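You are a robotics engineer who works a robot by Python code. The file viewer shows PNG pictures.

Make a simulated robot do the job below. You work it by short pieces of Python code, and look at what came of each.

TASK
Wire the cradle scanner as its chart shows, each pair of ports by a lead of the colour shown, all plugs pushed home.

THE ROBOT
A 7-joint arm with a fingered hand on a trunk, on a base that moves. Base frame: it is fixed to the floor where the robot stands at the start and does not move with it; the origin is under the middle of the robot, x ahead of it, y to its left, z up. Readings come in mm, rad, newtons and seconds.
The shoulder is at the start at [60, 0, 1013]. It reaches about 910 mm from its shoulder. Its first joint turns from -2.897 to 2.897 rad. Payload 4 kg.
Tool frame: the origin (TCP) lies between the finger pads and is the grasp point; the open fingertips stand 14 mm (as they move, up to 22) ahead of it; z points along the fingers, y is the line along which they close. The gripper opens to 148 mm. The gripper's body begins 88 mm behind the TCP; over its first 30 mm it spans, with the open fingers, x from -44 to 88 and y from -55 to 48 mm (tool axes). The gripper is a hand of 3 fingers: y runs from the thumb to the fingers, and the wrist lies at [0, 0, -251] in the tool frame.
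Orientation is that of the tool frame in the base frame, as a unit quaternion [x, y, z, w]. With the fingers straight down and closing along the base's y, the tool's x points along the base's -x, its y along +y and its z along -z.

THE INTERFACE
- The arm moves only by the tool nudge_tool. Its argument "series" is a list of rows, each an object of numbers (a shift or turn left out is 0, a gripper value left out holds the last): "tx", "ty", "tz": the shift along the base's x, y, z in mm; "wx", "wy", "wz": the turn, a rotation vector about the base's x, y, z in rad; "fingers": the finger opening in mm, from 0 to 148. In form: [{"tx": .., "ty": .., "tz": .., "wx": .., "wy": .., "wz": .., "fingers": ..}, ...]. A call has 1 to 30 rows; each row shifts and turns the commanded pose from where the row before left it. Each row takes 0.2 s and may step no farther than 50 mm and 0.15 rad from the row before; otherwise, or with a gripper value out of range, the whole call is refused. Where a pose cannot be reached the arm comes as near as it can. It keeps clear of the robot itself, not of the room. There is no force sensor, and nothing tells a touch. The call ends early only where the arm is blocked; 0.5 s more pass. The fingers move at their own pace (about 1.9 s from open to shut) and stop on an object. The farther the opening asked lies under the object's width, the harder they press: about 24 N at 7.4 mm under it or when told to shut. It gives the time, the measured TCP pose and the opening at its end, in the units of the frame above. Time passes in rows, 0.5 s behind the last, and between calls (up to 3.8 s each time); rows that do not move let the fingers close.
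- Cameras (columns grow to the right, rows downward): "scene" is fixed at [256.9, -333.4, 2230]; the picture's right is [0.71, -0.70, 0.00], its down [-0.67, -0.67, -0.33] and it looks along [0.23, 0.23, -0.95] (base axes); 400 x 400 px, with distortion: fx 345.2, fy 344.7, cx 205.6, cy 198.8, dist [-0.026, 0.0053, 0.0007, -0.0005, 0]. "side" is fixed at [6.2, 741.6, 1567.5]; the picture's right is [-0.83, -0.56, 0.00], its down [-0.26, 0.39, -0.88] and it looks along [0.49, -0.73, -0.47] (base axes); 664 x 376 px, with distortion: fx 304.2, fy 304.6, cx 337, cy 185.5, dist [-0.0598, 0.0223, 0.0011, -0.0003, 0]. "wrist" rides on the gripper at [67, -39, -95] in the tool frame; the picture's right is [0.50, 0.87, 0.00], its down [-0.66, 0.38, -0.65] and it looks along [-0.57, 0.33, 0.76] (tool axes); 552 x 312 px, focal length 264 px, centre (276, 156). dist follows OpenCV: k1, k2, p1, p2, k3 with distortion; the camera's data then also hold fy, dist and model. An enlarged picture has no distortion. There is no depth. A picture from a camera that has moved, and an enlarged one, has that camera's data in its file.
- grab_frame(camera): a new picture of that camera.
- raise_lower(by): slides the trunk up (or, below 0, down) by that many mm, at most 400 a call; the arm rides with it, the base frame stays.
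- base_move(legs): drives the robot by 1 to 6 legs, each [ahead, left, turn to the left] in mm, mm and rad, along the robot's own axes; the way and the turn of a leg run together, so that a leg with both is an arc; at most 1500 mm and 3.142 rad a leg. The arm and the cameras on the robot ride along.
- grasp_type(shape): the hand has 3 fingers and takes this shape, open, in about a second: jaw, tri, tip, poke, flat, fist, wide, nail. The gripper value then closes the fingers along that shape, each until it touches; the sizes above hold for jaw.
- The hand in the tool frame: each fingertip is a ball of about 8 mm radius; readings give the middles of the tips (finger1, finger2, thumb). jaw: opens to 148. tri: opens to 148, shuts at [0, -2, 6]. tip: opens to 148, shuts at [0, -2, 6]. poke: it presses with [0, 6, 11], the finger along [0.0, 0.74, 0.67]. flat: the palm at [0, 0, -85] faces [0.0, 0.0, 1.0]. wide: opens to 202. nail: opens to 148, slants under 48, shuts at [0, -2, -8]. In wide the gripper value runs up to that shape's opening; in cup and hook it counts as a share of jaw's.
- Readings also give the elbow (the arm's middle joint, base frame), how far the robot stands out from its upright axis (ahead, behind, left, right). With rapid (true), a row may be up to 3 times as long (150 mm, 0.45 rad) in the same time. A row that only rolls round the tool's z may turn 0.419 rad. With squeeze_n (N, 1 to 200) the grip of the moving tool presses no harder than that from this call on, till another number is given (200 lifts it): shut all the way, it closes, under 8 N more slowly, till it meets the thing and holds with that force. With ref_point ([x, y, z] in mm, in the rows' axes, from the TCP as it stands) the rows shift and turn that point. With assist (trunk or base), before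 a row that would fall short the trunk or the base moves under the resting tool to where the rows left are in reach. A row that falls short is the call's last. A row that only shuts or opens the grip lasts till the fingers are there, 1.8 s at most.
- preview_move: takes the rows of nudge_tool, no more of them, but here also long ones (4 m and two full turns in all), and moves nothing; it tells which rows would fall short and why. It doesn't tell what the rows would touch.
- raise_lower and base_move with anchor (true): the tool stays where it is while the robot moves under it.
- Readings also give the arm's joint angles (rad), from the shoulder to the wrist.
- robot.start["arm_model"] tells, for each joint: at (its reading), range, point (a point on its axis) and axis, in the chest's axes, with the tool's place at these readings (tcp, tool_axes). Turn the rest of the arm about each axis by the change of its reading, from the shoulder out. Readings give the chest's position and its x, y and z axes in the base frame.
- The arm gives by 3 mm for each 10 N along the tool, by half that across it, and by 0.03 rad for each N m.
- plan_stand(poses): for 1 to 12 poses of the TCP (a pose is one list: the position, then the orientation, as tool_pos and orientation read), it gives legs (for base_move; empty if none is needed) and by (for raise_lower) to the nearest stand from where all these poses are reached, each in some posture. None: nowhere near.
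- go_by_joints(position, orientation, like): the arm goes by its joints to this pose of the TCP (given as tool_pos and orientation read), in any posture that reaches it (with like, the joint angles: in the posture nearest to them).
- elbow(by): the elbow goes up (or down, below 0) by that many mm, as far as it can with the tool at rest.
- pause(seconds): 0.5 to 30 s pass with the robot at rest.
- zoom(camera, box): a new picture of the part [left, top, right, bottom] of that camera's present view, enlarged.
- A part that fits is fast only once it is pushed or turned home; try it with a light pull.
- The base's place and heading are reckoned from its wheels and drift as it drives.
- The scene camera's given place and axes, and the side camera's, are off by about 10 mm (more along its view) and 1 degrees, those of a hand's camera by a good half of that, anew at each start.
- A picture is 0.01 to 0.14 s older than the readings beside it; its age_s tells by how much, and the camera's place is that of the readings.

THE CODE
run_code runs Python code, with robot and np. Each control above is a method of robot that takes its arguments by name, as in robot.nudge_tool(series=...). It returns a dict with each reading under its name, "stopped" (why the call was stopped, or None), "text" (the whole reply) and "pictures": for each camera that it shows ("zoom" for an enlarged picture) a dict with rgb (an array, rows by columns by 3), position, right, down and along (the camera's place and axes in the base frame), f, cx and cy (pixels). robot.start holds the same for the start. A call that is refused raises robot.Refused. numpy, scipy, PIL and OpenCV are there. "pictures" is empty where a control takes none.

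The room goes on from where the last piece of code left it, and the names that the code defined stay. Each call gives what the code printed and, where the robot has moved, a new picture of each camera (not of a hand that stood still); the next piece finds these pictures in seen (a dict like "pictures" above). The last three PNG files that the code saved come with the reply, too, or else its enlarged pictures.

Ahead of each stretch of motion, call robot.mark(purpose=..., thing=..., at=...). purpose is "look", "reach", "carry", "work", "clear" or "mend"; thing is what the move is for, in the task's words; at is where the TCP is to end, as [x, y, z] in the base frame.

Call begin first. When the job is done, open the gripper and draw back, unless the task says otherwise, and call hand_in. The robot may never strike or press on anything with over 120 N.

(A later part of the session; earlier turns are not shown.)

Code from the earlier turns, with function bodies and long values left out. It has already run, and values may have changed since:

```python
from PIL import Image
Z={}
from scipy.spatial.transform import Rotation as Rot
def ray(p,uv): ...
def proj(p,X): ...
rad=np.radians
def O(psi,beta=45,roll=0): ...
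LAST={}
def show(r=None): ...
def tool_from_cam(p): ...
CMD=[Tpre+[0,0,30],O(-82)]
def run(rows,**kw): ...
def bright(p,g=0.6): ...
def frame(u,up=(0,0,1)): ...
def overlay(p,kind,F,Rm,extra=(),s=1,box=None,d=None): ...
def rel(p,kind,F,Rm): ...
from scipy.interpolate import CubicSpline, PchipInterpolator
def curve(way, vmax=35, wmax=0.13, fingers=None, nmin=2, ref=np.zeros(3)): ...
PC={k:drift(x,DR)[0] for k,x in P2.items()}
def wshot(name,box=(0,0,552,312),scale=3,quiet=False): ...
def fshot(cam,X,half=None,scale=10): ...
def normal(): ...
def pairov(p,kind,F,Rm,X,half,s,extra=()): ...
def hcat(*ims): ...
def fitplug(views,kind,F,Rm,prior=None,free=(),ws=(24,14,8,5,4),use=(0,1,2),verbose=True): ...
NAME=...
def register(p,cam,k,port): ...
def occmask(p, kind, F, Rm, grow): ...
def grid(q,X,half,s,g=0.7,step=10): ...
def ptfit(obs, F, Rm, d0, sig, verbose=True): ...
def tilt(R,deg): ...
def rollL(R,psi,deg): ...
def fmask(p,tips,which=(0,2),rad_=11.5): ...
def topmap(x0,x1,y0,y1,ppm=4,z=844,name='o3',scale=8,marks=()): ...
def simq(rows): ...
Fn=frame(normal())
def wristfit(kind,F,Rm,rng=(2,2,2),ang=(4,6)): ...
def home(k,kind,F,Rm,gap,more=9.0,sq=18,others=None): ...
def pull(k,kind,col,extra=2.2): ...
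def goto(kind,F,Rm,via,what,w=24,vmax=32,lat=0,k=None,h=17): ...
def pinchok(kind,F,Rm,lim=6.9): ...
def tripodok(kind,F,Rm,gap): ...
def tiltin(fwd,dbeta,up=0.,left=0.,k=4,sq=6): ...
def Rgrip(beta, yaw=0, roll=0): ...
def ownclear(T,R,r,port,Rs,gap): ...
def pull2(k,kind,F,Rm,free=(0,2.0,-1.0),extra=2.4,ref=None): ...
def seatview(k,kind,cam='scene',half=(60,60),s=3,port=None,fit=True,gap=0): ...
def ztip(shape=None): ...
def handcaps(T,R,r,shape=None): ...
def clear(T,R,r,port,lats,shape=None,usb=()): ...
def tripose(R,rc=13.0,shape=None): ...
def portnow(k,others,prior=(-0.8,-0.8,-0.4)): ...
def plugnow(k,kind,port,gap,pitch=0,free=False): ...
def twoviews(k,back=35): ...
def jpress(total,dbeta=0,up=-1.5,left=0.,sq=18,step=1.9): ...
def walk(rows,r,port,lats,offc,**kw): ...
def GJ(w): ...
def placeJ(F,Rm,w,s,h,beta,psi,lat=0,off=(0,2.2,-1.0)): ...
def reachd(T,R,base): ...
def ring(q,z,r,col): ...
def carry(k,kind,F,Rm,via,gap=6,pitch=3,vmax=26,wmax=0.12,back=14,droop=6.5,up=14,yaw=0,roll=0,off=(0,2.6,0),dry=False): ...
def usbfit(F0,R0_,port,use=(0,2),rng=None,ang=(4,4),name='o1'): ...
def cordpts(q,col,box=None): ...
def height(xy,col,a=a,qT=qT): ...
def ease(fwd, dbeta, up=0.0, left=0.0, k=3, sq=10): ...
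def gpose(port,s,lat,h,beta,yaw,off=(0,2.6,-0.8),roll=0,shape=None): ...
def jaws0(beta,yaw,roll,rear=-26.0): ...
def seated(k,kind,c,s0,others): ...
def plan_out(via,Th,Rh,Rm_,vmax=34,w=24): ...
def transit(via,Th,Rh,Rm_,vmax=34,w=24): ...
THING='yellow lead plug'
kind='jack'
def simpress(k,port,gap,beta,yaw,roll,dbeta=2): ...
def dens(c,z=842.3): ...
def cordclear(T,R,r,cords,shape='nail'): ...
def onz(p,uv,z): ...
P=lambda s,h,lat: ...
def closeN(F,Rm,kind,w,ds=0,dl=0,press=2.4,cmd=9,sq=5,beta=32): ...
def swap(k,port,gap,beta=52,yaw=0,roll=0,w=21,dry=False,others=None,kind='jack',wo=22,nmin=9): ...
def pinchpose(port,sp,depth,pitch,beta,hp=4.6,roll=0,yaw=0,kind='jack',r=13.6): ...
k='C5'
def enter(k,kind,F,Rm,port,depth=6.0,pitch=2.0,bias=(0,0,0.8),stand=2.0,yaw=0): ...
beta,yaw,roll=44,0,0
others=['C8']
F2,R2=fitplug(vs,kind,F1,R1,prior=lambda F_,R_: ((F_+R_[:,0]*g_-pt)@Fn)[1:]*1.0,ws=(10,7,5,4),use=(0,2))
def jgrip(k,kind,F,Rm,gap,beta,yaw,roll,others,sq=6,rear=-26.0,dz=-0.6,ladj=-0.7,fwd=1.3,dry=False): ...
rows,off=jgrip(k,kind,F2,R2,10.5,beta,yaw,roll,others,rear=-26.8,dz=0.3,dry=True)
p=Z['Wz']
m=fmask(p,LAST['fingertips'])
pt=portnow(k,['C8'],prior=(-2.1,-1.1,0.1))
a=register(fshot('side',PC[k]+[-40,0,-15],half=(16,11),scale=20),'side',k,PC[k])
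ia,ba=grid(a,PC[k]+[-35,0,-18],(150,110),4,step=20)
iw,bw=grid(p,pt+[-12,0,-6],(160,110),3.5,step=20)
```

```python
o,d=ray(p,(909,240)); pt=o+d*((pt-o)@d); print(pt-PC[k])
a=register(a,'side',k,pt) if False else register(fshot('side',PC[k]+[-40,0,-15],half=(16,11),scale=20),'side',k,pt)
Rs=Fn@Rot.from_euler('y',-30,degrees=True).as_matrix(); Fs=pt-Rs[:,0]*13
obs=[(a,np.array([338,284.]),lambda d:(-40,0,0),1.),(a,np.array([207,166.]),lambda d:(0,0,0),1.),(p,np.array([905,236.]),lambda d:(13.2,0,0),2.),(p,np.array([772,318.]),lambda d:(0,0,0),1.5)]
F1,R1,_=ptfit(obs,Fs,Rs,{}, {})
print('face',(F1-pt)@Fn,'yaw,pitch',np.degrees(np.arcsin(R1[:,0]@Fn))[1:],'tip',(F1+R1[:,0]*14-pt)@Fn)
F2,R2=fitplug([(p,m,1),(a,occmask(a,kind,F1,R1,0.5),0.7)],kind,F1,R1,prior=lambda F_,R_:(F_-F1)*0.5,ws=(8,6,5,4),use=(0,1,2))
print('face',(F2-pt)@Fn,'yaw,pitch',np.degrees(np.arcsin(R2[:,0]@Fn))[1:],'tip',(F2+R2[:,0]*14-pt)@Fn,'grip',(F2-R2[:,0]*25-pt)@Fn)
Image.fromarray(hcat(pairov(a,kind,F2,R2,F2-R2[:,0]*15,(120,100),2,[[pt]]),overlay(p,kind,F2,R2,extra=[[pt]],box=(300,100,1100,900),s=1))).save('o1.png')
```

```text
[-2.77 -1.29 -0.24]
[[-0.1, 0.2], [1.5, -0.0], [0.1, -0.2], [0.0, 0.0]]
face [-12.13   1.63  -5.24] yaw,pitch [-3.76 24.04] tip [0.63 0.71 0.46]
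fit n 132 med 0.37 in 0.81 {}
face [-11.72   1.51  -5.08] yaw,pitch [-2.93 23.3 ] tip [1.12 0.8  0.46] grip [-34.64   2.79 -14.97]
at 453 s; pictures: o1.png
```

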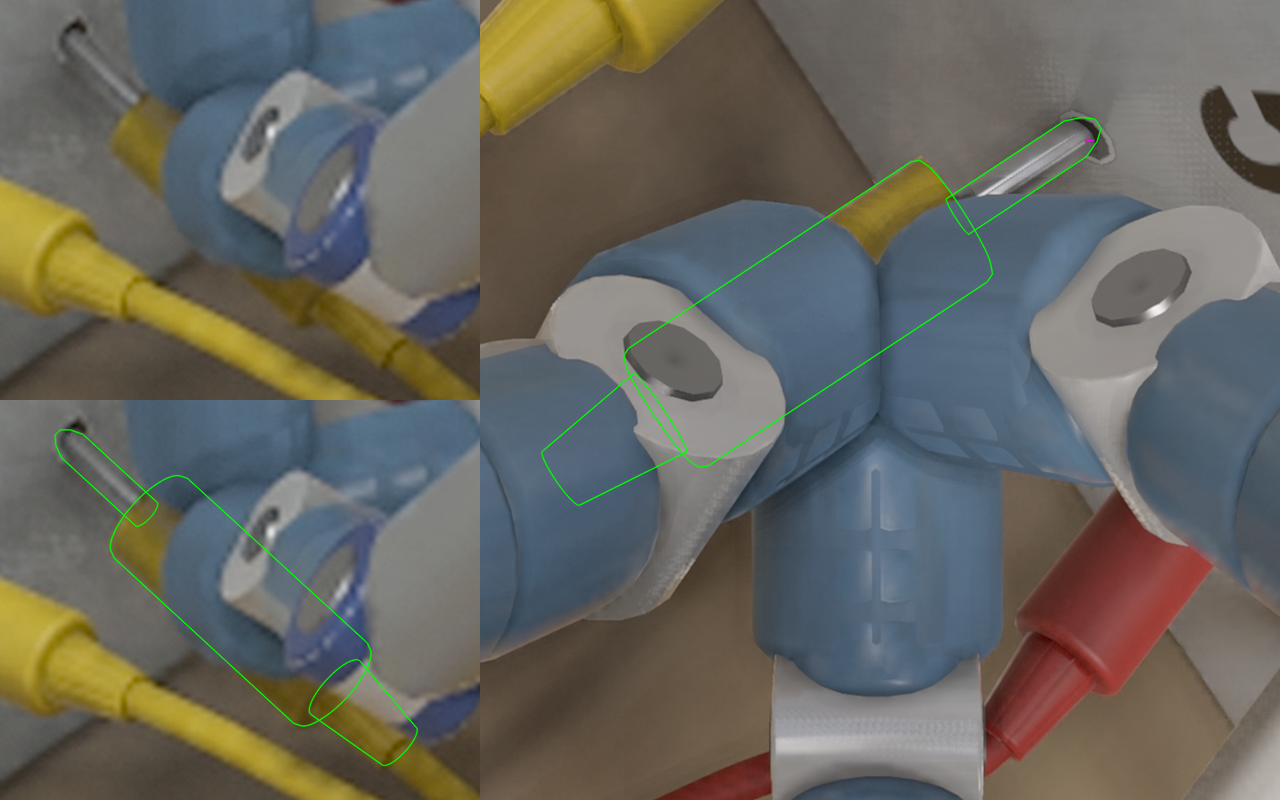

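```python
def ppose(F,Rm,s,h,rel_,lat=0,off=np.zeros(3)):
    # jaw tripod laid out in the plug's own axes
    A=frame(Rm[:,0]); R0_=Rgrip(rel_,0,0); c=tripose(R0_,shape='jaw')[0]; R_=A@Fn.T@R0_
    return F+A@np.array([s,lat,h],float)-R_@c-off,R_
T,R=tool_from_cam(Z['Wz']); off=T-CMD[0]; print(off)
for rel_ in (42,44,46):
    s0=jaws0(rel_,0,0,-26.5)
    for (ds,h,r_) in ((-14,14,18.4),(-4,5,18.4),(0,0,18.4),(0,0,14.5)):
        print(rel_,ds,h,r_,clear(*ppose(F2,R2,s0+ds,h,rel_),r_,pt,[36,-36,72,-72],shape='jaw'))
rel_=44; s0=jaws0(rel_,0,0,-26.5)
Ta,Ra=ppose(F2,R2,s0-13,17,rel_,off=off)
rows=curve([(CMD[0]+[-8,0,7],tilt(CMD[1],8)),(Ta,Ra)],vmax=8,wmax=0.07)
qq=np.vstack([np.degrees(LAST['joint angles']),simq(rows)]); print(qq.round(0)); print(Ta-CMD[0])
walk(rows,18.4,pt,[36,-36],off,shape='jaw')
print(robot.preview_move(series=rows)['text'])
```

```text
[-1.6   4.03 -0.61]
42 -14 14 18.4 {36: (13.5, -6.7), -36: (20.0, -8.7), 72: (39.2, 8.5), -72: (48.5, 21.8), 'table': 19.0, 'panel': 34.6}
42 -4 5 18.4 {36: (8.9, -1.5), -36: (14.4, -11.9), 72: (34.0, 9.1), -72: (42.6, 20.7), 'table': 14.7, 'panel': 21.8}
42 0 0 18.4 {36: (9.2, -2.0), -36: (13.8, -10.7), 72: (32.8, 10.3), -72: (41.1, 20.9), 'table': 11.6, 'panel': 16.2}
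42 0 0 14.5 {36: (9.1, -3.3), -36: (14.3, -9.9), 72: (34.3, 11.9), -72: (43.0, 22.6), 'table': 13.4, 'panel': 17.8}
44 -14 14 18.4 {36: (13.6, -5.6), -36: (20.1, -10.8), 72: (39.4, 8.2), -72: (48.5, 21.5), 'table': 18.3, 'panel': 35.2}
44 -4 5 18.4 {36: (9.4, -1.3), -36: (14.7, -11.5), 72: (34.3, 9.5), -72: (42.8, 20.9), 'table': 14.0, 'panel': 22.5}
44 0 0 18.4 {36: (9.9, -2.6), -36: (14.3, -10.1), 72: (33.3, 11.1), -72: (41.4, 21.4), 'table': 10.9, 'panel': 16.8}
44 0 0 14.5 {36: (9.8, -3.8), -36: (14.9, -9.1), 72: (34.8, 12.5), -72: (43.4, 23.0), 'table': 12.7, 'panel': 18.4}
46 -14 14 18.4 {36: (13.8, -4.3), -36: (20.2, -12.8), 72: (39.5, 8.1), -72: (48.6, 21.4), 'table': 17.1, 'panel': 35.9}
46 -4 5 18.4 {36: (9.9, -1.8), -36: (15.1, -10.4), 72: (34.6, 10.1), -72: (43.1, 21.2), 'table': 12.8, 'panel': 23.2}
46 0 0 18.4 {36: (10.6, -3.3), -36: (14.9, -9.1), 72: (33.7, 12.0), -72: (41.7, 21.9), 'table': 9.8, 'panel': 17.5}
46 0 0 14.5 {36: (10.5, -4.3), -36: (15.4, -8.4), 72: (35.2, 13.3), -72: (43.7, 23.5), 'table': 11.0, 'panel': 18.9}
[[ 38.  25.  54. 109. 109. -25. -56.]
 [ 38.  22.  52. 111. 105. -22. -51.]
 [ 34.  18.  46. 115.  90. -17. -34.]
 [ 34.  17.  45. 119.  67. -18. -10.]
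 [ 37.  18.  50. 123.  52. -23.   5.]
 [ 39.  20.  53. 126.  43. -31.  13.]
 [ 40.  23.  55. 129.  37. -39.  18.]
 [ 39.  25.  55. 130.  34. -44.  20.]]
[-22.36   3.74  -5.16]
{36: (3.1, -2.1), -36: (4.1, -1.3), 'table': 30.6, 'panel': 10.0}
{36: (5.5, 0.1), -36: (6.4, 0.7), 'table': 34.2, 'panel': 15.1}
{36: (7.1, -0.3), -36: (8.1, 0.5), 'table': 34.6, 'panel': 19.7}
{36: (8.2, -2.4), -36: (10.4, -0.3), 'table': 33.1, 'panel': 24.3}
{36: (9.5, -5.9), -36: (13.2, -1.7), 'table': 30.0, 'panel': 28.8}
{36: (11.1, -11.1), -36: (17.0, -4.9), 'table': 24.9, 'panel': 33.3}
{36: (12.5, -8.1), -36: (19.2, -7.8), 'table': 21.4, 'panel': 35.5}
every row is in reach
fingertips at the last pose, as now bent (base frame): [[713.0, -144.0, 885.0], [709.0, -150.0, 875.0], [710.0, -137.0, 875.0]]
at 453 s; pictures: scene, wrist, side
```

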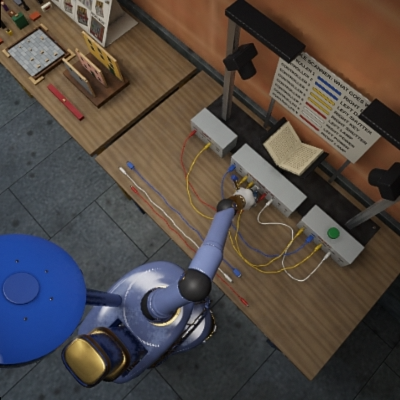

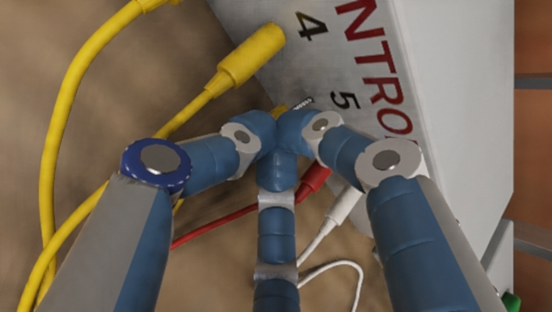

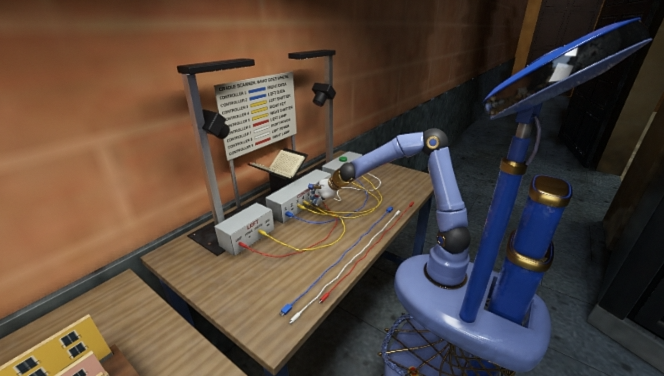

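```python
Ta,Ra=ppose(F2,R2,s0-10,17,rel_,off=off)
rows=curve([(CMD[0]+[-7,0,6],tilt(CMD[1],8)),(Ta,Ra)],vmax=8,wmax=0.052,fingers=21)
robot.mark(purpose='mend',thing=THING+' hanging in '+NAME[k]+': grip it anew',at=ppose(F2,R2,s0,0,rel_,off=off)[0].tolist())
run(rows); show(); p=wshot('Wz',(160,60,400,220),6); m=fmask(p,LAST['fingertips'])
a=fshot('side',PC[k]+[-60,0,-15],half=(30,19),scale=18); Image.fromarray(bright(a,0.7)['rgb']).save('o2.png')
F3,R3=fitplug([(p,m,1)],kind,F2,R2,prior=lambda F_,R_:np.r_[(F_-F2)*0.2,np.degrees(Rot.from_matrix(R2.T@R_).as_rotvec())*0.3],ws=(16,10,6,4),use=(0,1,2))
print('face',(F3-pt)@Fn,'yaw,pitch',np.degrees(np.arcsin(R3[:,0]@Fn))[1:]); print(rel(p,kind,F3,R3))
Image.fromarray(overlay(p,kind,F3,R3,extra=[[pt]],s=0.75)).save('o1.png')
```

```text
cmd [ 708.68 -147.42  883.6 ] meas-cmd [-0.58  5.32 -0.9 ] [0.34 0.05 0.  ]
t 455.8 pos [708.1, -142.1, 882.7] w 19.3 tips [[15.2, 9.6, 6.1], [-15.5, 9.5, 6.4], [0.8, -18.0, 6.2]] q [ 37.  25.  54. 130.  35. -43.  21.] elbow [286.4, -257.4, 1210.4] base [80.3, -182.9, -0.001] chest [81.4, -180.6, 911.2]
camTCP-cmd [-0.42  5.64 -0.3 ] [ 0.27  0.03 -0.07]
fit n 126 med 1.29 in 0.56 {}
face [-12.2    1.75  -4.92] yaw,pitch [-5.97 17.75]
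[[-19.69  -0.81  29.89]
 [-36.   -16.47   9.12]
 [-37.48  15.45  10.19]]
at 456 s; pictures: scene, wrist, side, o2.png, o1.png
```

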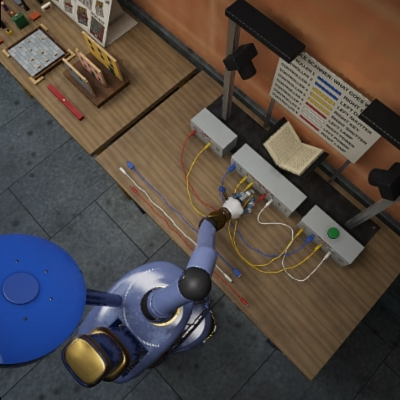

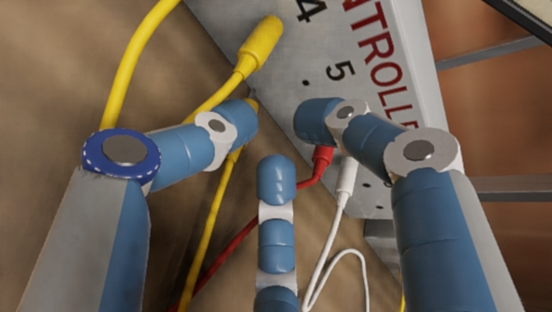

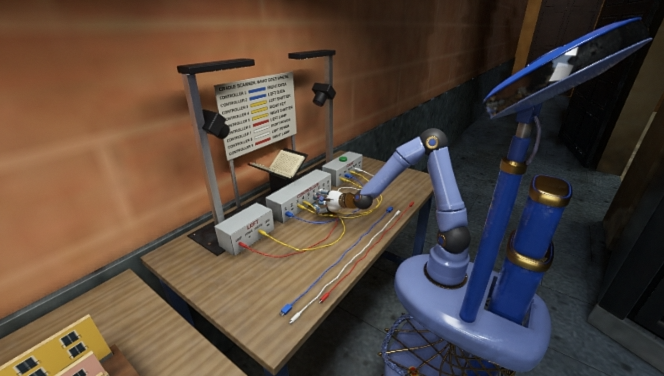

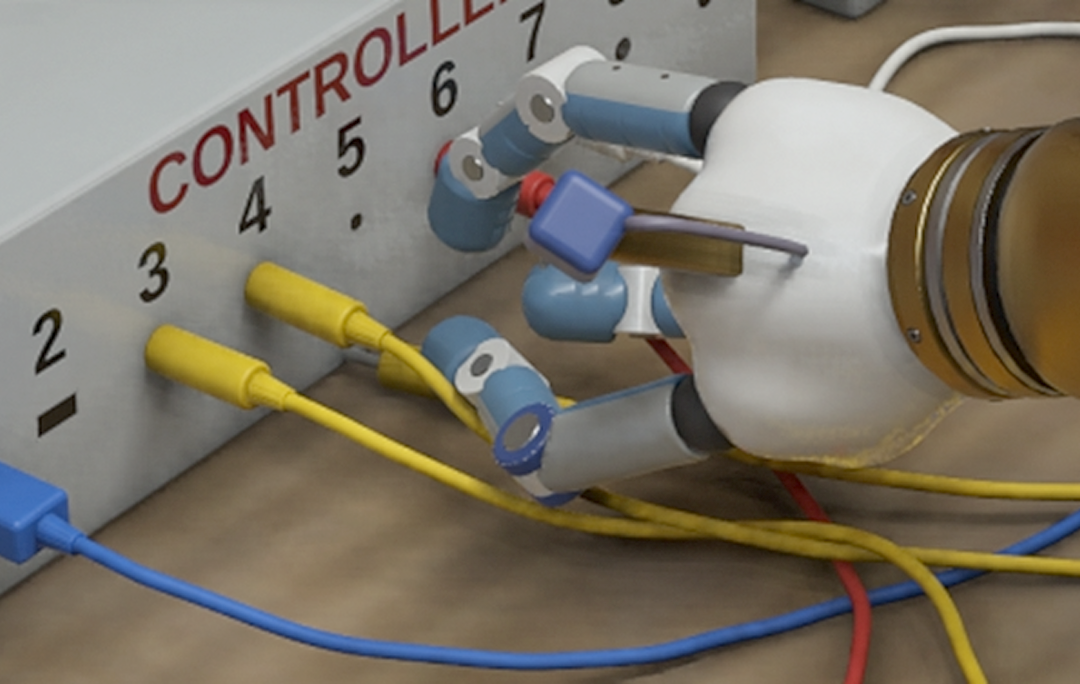

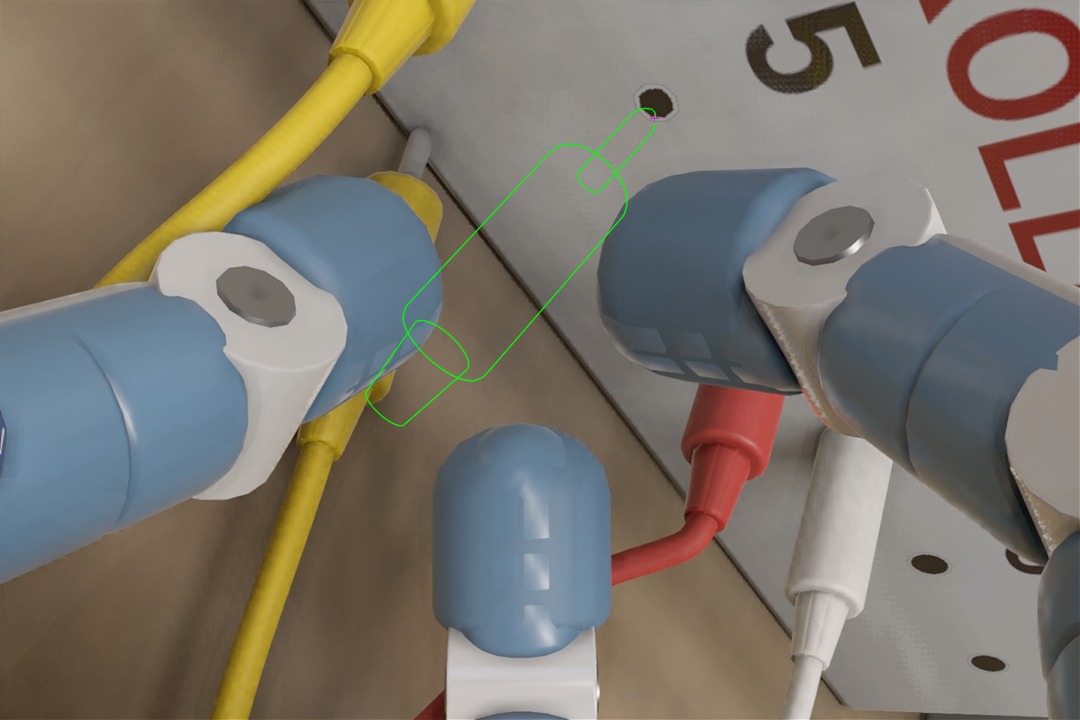

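```python
Rh=O(28,38); G=np.array([615,-170,888.]); Th=G-Rh@GJ(22)-np.array([0,4,-1])
T0,R0=CMD[0].copy(),CMD[1].copy()
rows=curve([(T0+[-6,0,20],tilt(R0,-13)),(T0+[-35,-8,32],O(8,42)),(Th,Rh)],vmax=16,wmax=0.085)
qq=np.vstack([np.degrees(LAST['joint angles']),simq(rows)]); print(len(rows),np.abs(np.diff(qq,axis=0)).max(1).round(0),qq[-1].round(0))
t=robot.preview_move(series=rows)['text']; print(t)
if 'every row' in t:
    robot.mark(purpose='mend',thing='cord of the yellow plug that fell from port 5',at=Th.tolist())
    run(rows); show(); p=wshot('Wf',(0,0,552,312),3); Image.fromarray(bright(p,0.8)['rgb']).resize((1380,780)).save('o2.png')
    a=fshot('side',np.array([650,-160,860.]),half=(33,19),scale=18); Image.fromarray(bright(a,0.7)['rgb']).save('o1.png')
    q=topmap(380,790,-560,0,ppm=2)
    for kk,kd in (('C6','barrel'),('C4','jack')):
        for cam in ('scene','side'):
            try: seatview(kk,kd,cam)
            except Exception as ex: print(kk,cam,'hidden')
```

```text
12 [ 5. 10. 16. 19. 33. 27. 14.  9.  7.  6.  5.  2.] [  85.   34.   94.  120.  145.  -30. -123.]
every row is in reach
fingertips at the last pose, as now bent (base frame): [[633.0, -160.0, 904.0], [621.0, -184.0, 887.0], [607.0, -156.0, 887.0]]
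cmd [ 618.24 -172.28  899.48] meas-cmd [-0.84  6.08 -0.68] [-0.11 -0.28  0.21]
t 458.7 pos [617.4, -166.2, 898.8] w 20.3 tips [[15.6, 8.8, 5.8], [-15.5, 9.5, 6.4], [-0.3, -18.4, 6.3]] q [  84.   37.   96.  121.  137.  -32. -116.] elbow [199.0, -378.6, 1181.9] base [80.3, -182.9, -0.001] chest [81.7, -182.4, 911.4]
camTCP-cmd [-0.77  4.29 -0.74] [-0.25 -0.1   0.23]
fit n 75 med 0.09 in 1.0 {}
C6 scene face [ 0.33 -0.21 -0.04] yaw,pitch [1.54 0.01]
fit n 7 med 0.05 in 1.0 {}
C6 side face [ 0.13  0.03 -0.04] yaw,pitch [-0.54  0.  ]
fit n 77 med 0.03 in 1.0 {}
C4 scene face [ 0.07 -0.03 -0.02] yaw,pitch [-0.37 -0.28]
fit n 67 med 0.06 in 1.0 {}
C4 side face [-0.35  0.16 -0.21] yaw,pitch [-2.94 -0.17]
at 459 s; pictures: scene, wrist, side, o2.png, o1.png, o3.png
```

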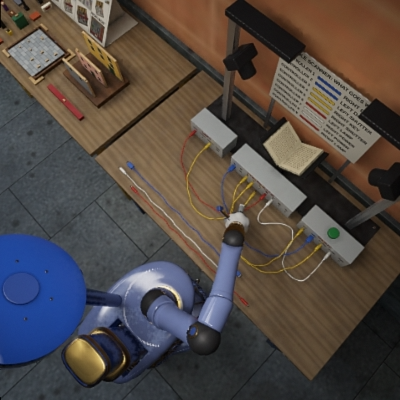

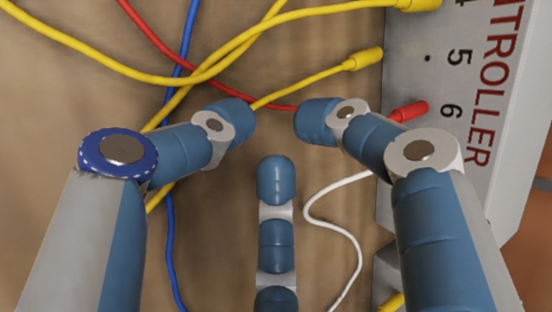

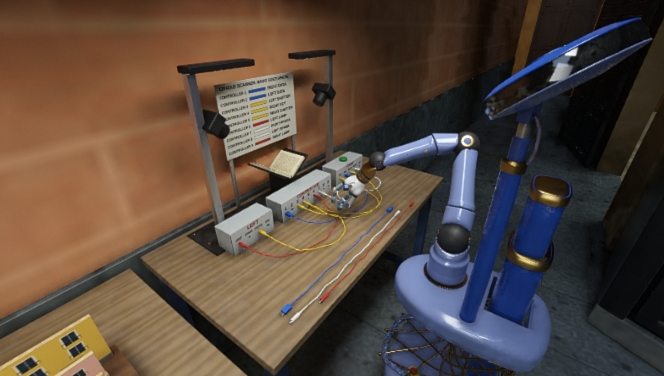

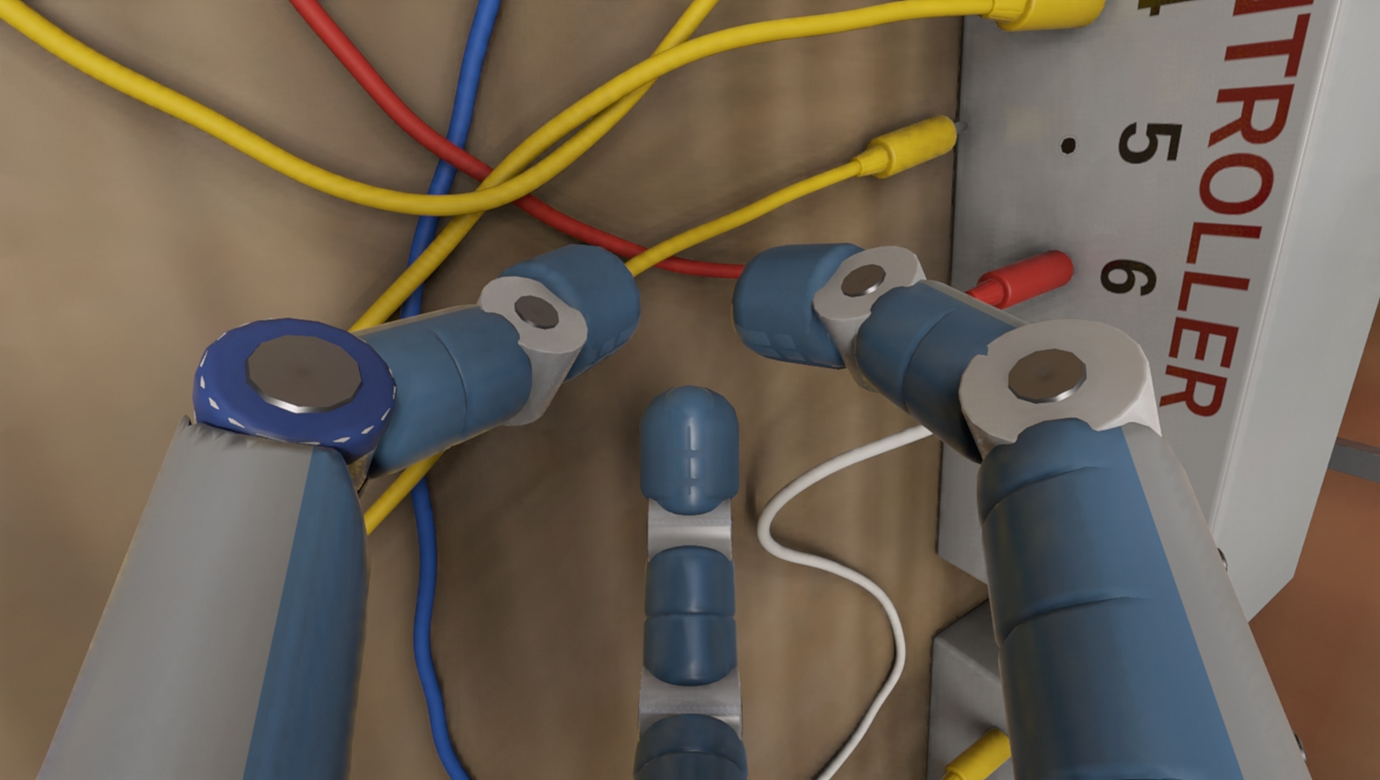

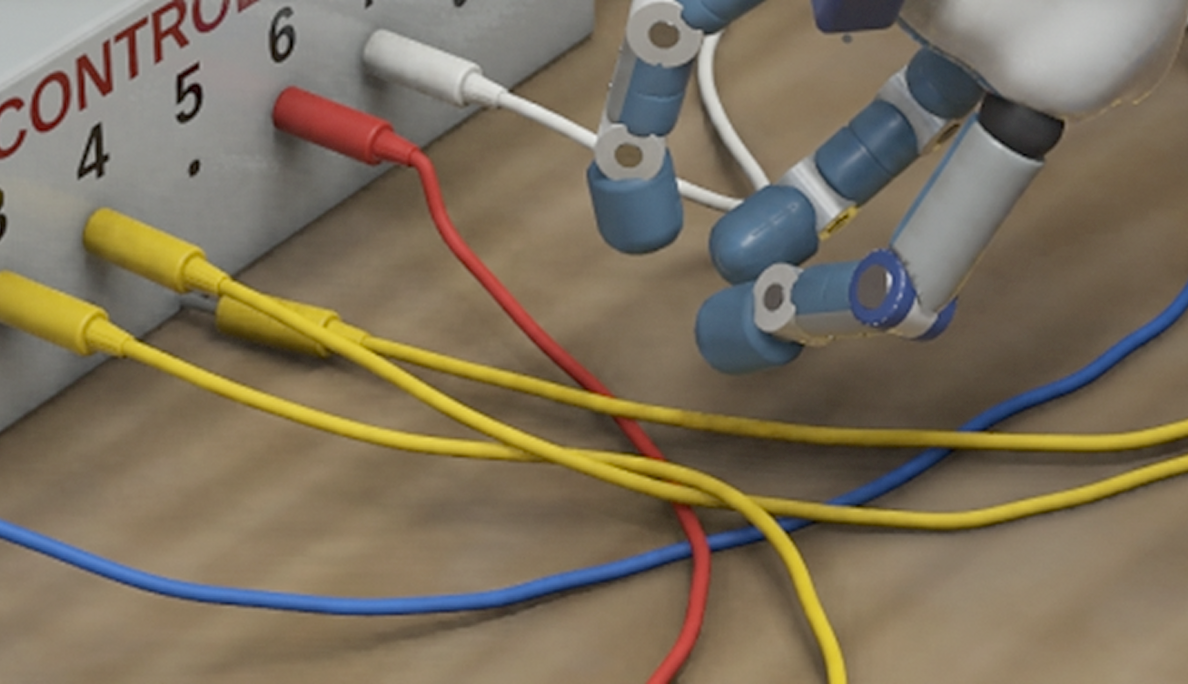

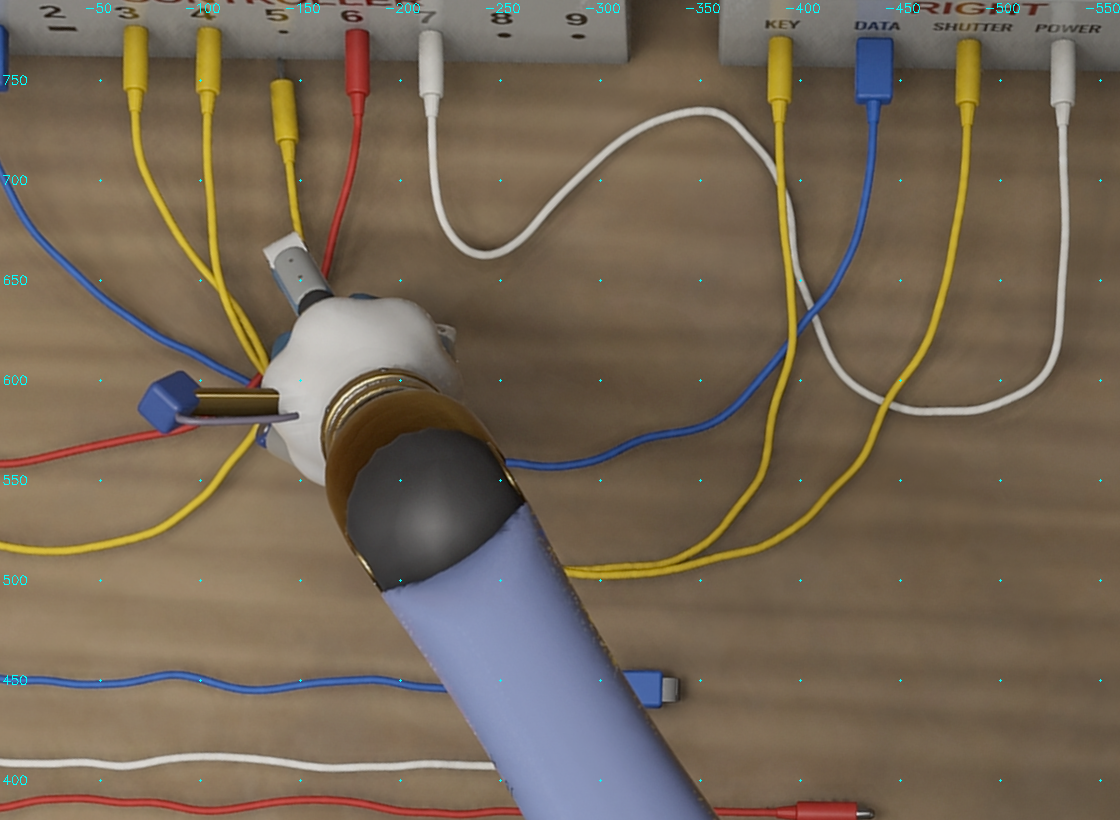

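```python
A=[onz(a,uv,846.6) for uv in ((560,394),(600,404),(640,412),(700,421),(760,429),(850,437),(960,440))]
print(np.round(A,1).tolist())
B=[onz(p,(u*1.2,v*1.2),846.6) for u,v in ((720,225),(670,246),(635,267),(420,472),(372,522))]
print(np.round(B,1).tolist())
print('red',np.round([onz(p,(u*1.2,v*1.2),842.5) for u,v in ((730,271),(680,264),(600,237),(530,205))],1).tolist())
print('blue',np.round([onz(p,(u*1.2,v*1.2),842.5) for u,v in ((425,240),(415,300),(422,500),(425,620))],1).tolist())
print('Y2',np.round([onz(p,(u*1.2,v*1.2),847) for u,v in ((460,222),(420,268),(365,325))],1).tolist())
T,R=tool_from_cam(p); print(T-CMD[0],(T+np.array(LAST['fingertips'])@R.T).round(1))
```

```text
[[656.8, -154.8, 846.6], [646.3, -156.7, 846.6], [636.4, -159.2, 846.6], [622.3, -164.1, 846.6], [608.6, -169.4, 846.6], [589.1, -178.6, 846.6], [566.9, -192.2, 846.6]]
[[661.4, -154.2, 846.6], [645.6, -156.4, 846.6], [634.9, -159.5, 846.6], [573.6, -192.8, 846.6], [561.0, -200.4, 846.6]]
red [[666.0, -168.2, 842.5], [650.2, -162.7, 842.5], [628.8, -151.2, 842.5], [613.1, -140.8, 842.5]]
blue [[588.9, -143.8, 842.5], [583.5, -155.6, 842.5], [572.4, -201.8, 842.5], [564.4, -233.8, 842.5]]
Y2 [[595.9, -140.9, 847.0], [585.6, -148.4, 847.0], [572.3, -157.2, 847.0]]
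[-0.77  4.29 -0.74] [[ 633.  -159.4  905.2]
 [ 622.5 -183.5  888.4]
 [ 606.9 -155.8  887.9]]
at 459 s; pictures: none, as the robot has not moved
```

```python
off=T-CMD[0]; Rg=rollL(O(23,35),23,4); G=np.array([613,-167.8,848.8])
Tg=G-Rg@GJ(16)-off
rows=curve([(Tg+[-2,-1,14],Rg),(Tg,Rg)],vmax=11,fingers=16)+[dict(tz=-1.0),dict(tz=-0.7,fingers=3.5),dict(tz=-0.6),dict(tz=0.)]
robot.mark(purpose='mend',thing='cord of the yellow plug that fell from port 5: pinch it',at=Tg.tolist())
run(rows,squeeze_n=10); show(); p=wshot('Wz',(160,60,400,220),6); Image.fromarray(bright(p,0.8)['rgb']).resize((960,640)).save('o1.png')
a=fshot('side',np.array([625,-165,855.]),half=(20,12),scale=24); Image.fromarray(bright(a,0.7)['rgb']).save('o2.png')
T,R=tool_from_cam(p); print((T+np.array(LAST['fingertips'])@R.T).round(1))
```

```text
cmd [ 616.78 -171.52  856.63] meas-cmd [ 0.92  3.42 -1.63] [-0.12 -0.04 -0.31]
t 461.2 pos [617.7, -168.1, 855.0] w 6.0 tips [[5.8, 4.1, 4.3], [-6.4, 4.7, 4.0], [-1.1, -7.7, 4.3]] q [  78.   35.   87.  122.  138.  -27. -110.] elbow [217.3, -364.3, 1185.8] base [80.3, -182.9, -0.001] chest [81.4, -181.4, 910.1]
camTCP-cmd [-0.54  3.54 -1.43] [-0.21 -0.06 -0.2 ]
[[ 624.1 -165.4  855.7]
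 [ 618.6 -174.5  849.6]
 [ 612.4 -162.5  849.3]]
at 462 s; pictures: scene, wrist, side, o1.png, o2.png
```

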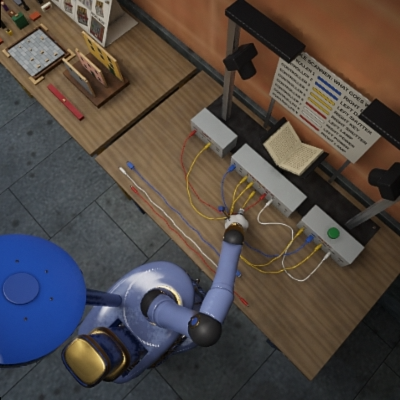

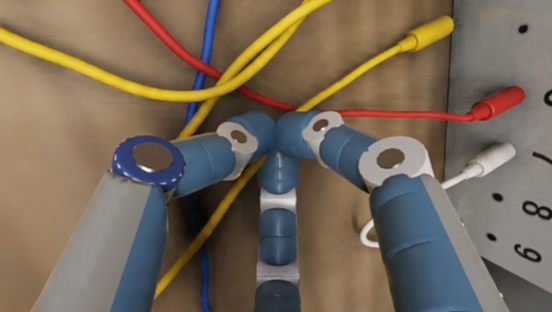

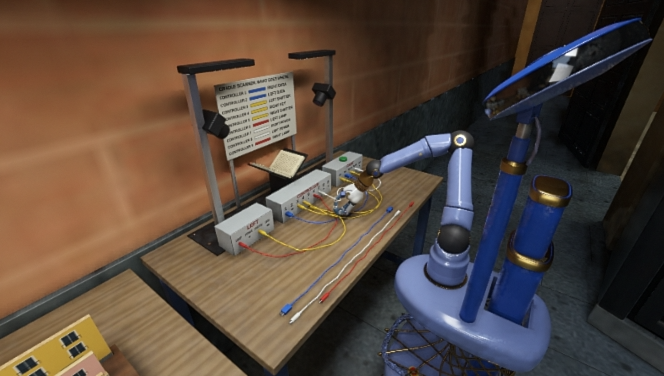

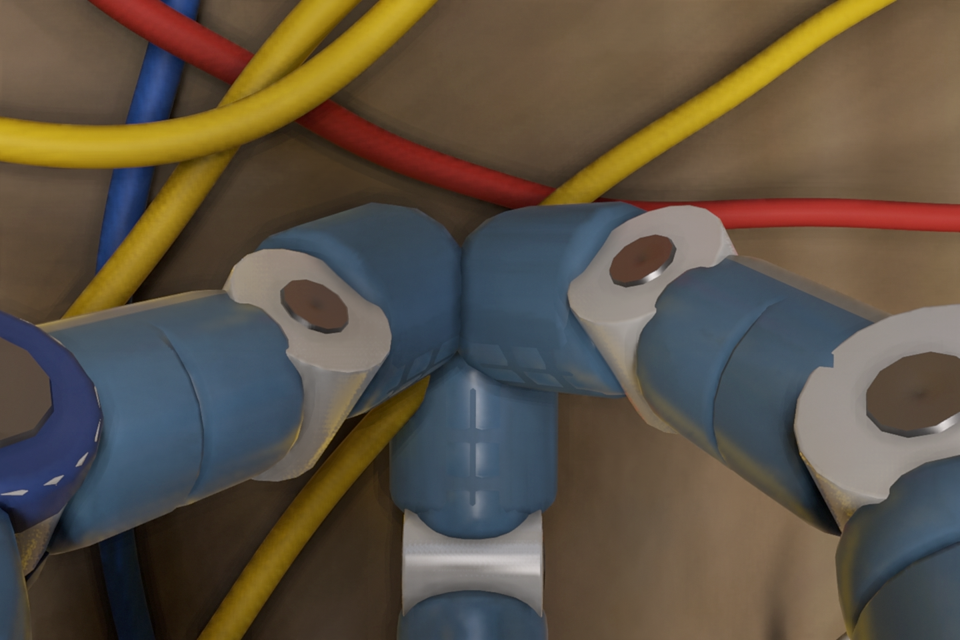

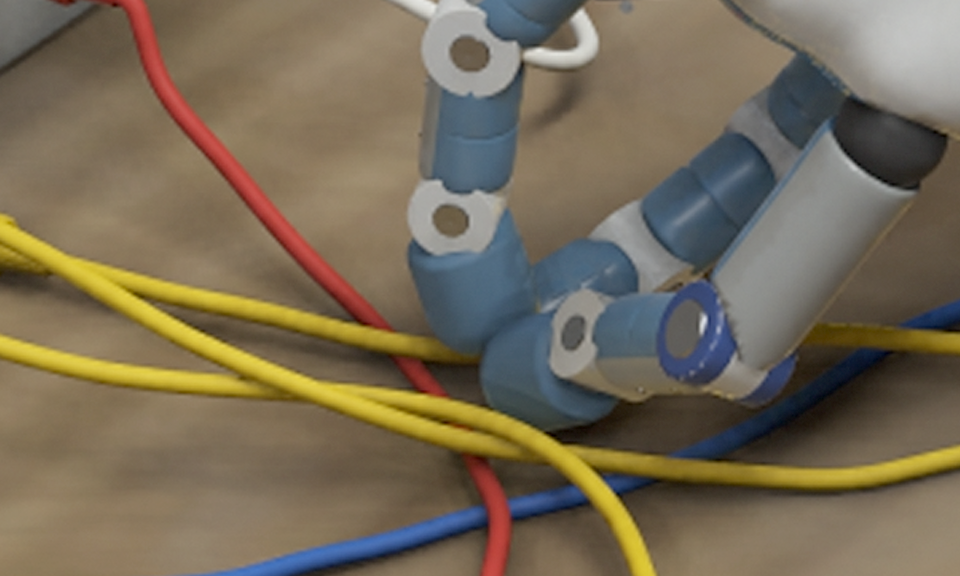

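```python
robot.mark(purpose='mend',thing='lift the fallen yellow plug out by its cord',at=(CMD[0]+[-8,-4,24]).tolist())
run([dict(tz=4.),dict(tx=-3.,ty=-1.5,tz=10.),dict(tx=-5.,ty=-2.5,tz=10.)]); show()
a=fshot('side',np.array([650,-165,865.]),half=(30,18),scale=18); Image.fromarray(bright(a,0.7)['rgb']).save('o2.png')
```

```text
cmd [ 608.78 -175.52  880.63] meas-cmd [-0.38  4.42 -2.13] [-0.06 -0.03 -0.13]
t 462.8 pos [608.4, -171.1, 878.5] w 4.1 tips [[6.0, 3.0, 5.8], [-7.1, 4.9, 5.0], [-0.4, -8.9, 4.7]] q [  83.   36.   94.  122.  140.  -32. -111.] elbow [200.1, -370.4, 1187.0] base [80.3, -182.9, -0.001] chest [81.6, -181.4, 910.2]
at 463 s; pictures: scene, wrist, side, o2.png
```

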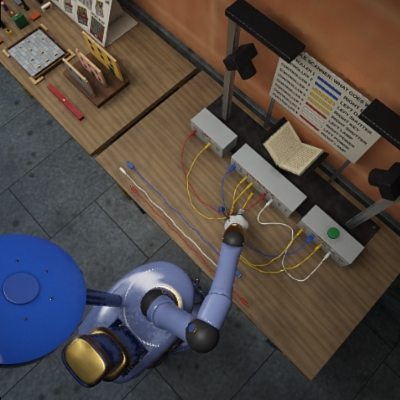

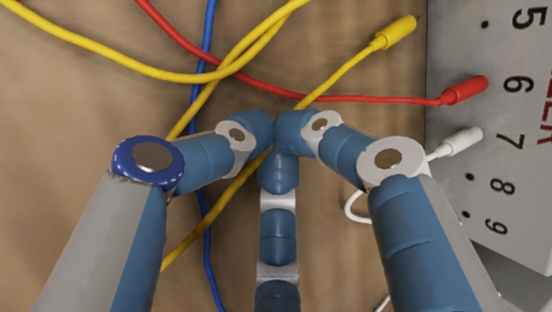

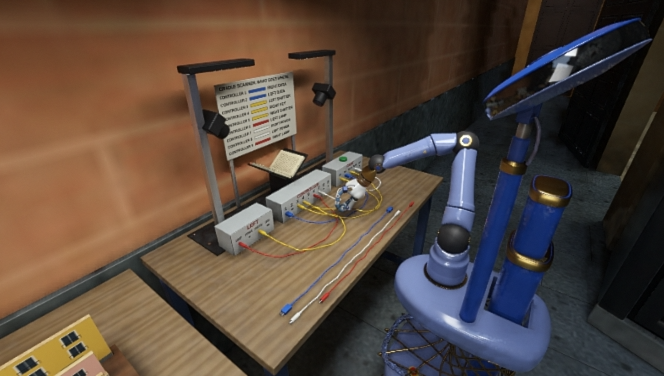

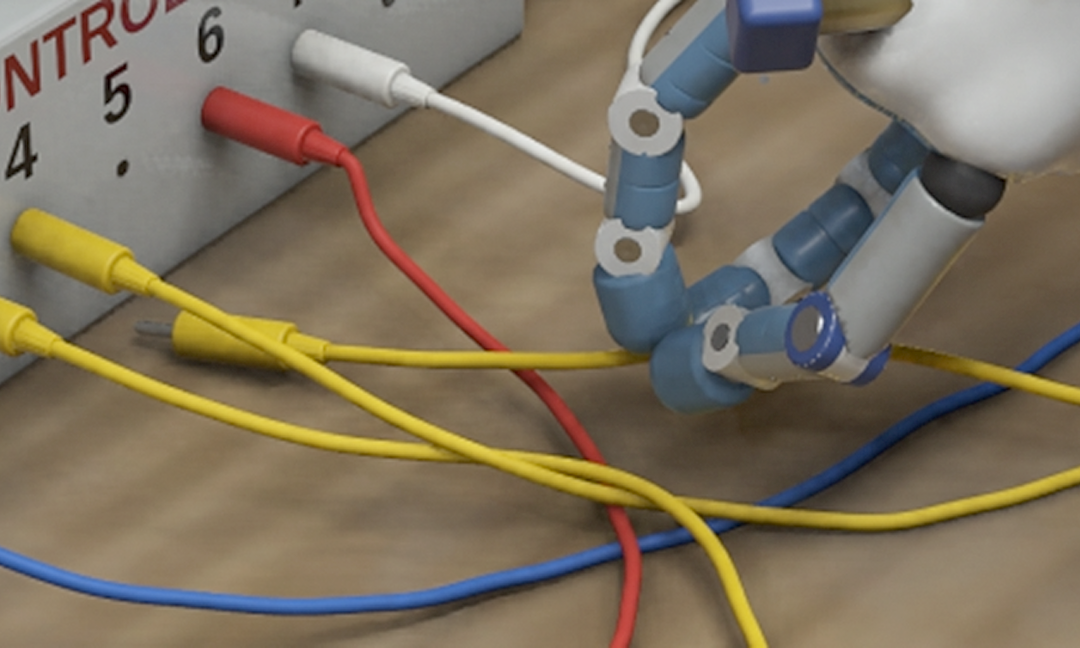

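```python
def trail(path,tip,L=146):
    P=PchipInterpolator(np.r_[0,np.cumsum(np.linalg.norm(np.diff(path,axis=0),axis=1))],path); ss=np.arange(0,P.x[-1],1.); tip=np.array(tip,float); tr=[]
    for s_ in ss:
        q_=P(s_); Lh=np.sqrt(L**2+30**2-(q_[2]-843)**2); d=tip-q_[:2]; D=np.linalg.norm(d)
        if D>Lh: tip=q_[:2]+d/D*Lh
        tr.append(np.r_[tip,np.degrees(np.arctan2(d[1],d[0]))])
    return np.array(tr)
for path in ([(606,-172,873),(565,-215,900),(545,-290,900),(530,-330,880),(522,-340,862)],
             [(606,-172,873),(570,-215,900),(560,-290,900),(545,-335,880),(536,-348,862)],
             [(606,-172,873),(565,-205,900),(560,-280,905),(560,-340,885),(552,-362,862)]):
    tr=trail(np.array(path,float),(752,-140)); print(tr[::30].round(0).tolist(),tr[-1].round(0))
    u=np.array([np.cos(rad(tr[-1,2])),np.sin(rad(tr[-1,2]))]); l=np.array([-u[1],u[0]]); g=tr[-1,:2]-u*41
    print('  pinch',g.round(0),'knuckles',(g-u*14+l*36).round(0),(g-u*14-l*36).round(0))
```

```text
[[749.0, -141.0, 12.0], [719.0, -148.0, 17.0], [694.0, -157.0, 23.0], [676.0, -167.0, 31.0], [657.0, -180.0, 40.0], [639.0, -197.0, 46.0], [624.0, -213.0, 50.0], [615.0, -224.0, 51.0]] [ 615. -225.   51.]
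  pinch [ 589. -257.] knuckles [ 552. -245.] [ 608. -290.]
[[749.0, -141.0, 12.0], [719.0, -149.0, 17.0], [696.0, -157.0, 24.0], [681.0, -165.0, 33.0], [664.0, -179.0, 43.0], [647.0, -196.0, 49.0], [634.0, -214.0, 53.0], [624.0, -227.0, 54.0]] [ 623. -228.   54.]
  pinch [ 599. -261.] knuckles [ 562. -252.] [ 620. -294.]
[[749.0, -141.0, 12.0], [715.0, -149.0, 15.0], [693.0, -156.0, 21.0], [679.0, -163.0, 31.0], [662.0, -175.0, 41.0], [647.0, -191.0, 50.0], [636.0, -207.0, 57.0], [627.0, -221.0, 62.0]] [ 622. -231.   62.]
  pinch [ 603. -268.] knuckles [ 564. -263.] [ 628. -297.]
at 463 s; pictures: none, as the robot has not moved
```

```python
path=np.array([(606,-172,873),(572,-212,898),(562,-262,900),(556,-296,888),(548,-310,862)],float)
tr=trail(path,(752,-140)); print(tr[-1].round(0))
ref=np.array(LAST['fingertips'])[1:].mean(0); off=np.array([-0.4,4.4,-2])
rows=curve([(path[1]-off,O(28,35)),(path[2]-off,O(40,35)),(path[3]-off,O(47,35)),(path[4]-off,O(49,35))],vmax=17,ref=ref)
qq=np.vstack([np.degrees(LAST['joint angles']),simq(rows)]); print(len(rows),np.abs(np.diff(qq,axis=0)).max(1).round(0),qq[-1].round(0))
t=robot.preview_move(series=rows)['text']; print(t)
if 'every row' in t and abs(qq[-1,4])<160 and abs(qq[-1,6])<168:
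    robot.mark(purpose='mend',thing='trail the fallen yellow plug by its cord to free table',at=(path[4]-off-O(49,35)@ref).tolist())
    run(rows); show(); q=topmap(480,790,-400,-100,ppm=3)
    a=fshot('side',np.array([620,-230,850.]),half=(33,19),scale=18); Image.fromarray(bright(a,0.7)['rgb']).save('o2.png')
```

```text
[ 645. -199.   49.]
12 [3. 5. 4. 3. 5. 6. 6. 6. 5. 4. 2. 1.] [  98.   65.  101.  112.  137.  -61. -157.]
every row is in reach
fingertips at the last pose, as now bent (base frame): [[554.0, -304.0, 870.0], [554.0, -314.0, 862.0], [542.0, -305.0, 861.0]]
cmd [ 548.75 -313.78  870.41] meas-cmd [-0.35  4.88 -3.31] [ 0.02 -0.05  0.19]
t 466.1 pos [548.4, -308.9, 867.1] w 2.3 tips [[7.6, 3.4, 4.7], [-7.9, 6.2, 6.4], [-0.8, -10.0, 5.0]] q [  96.   70.  104.  113.  132.  -64. -152.] elbow [141.3, -501.6, 1032.9] base [80.3, -182.9, -0.001] chest [81.6, -181.5, 910.0]
at 466 s; pictures: scene, wrist, side, o3.png, o2.png
```

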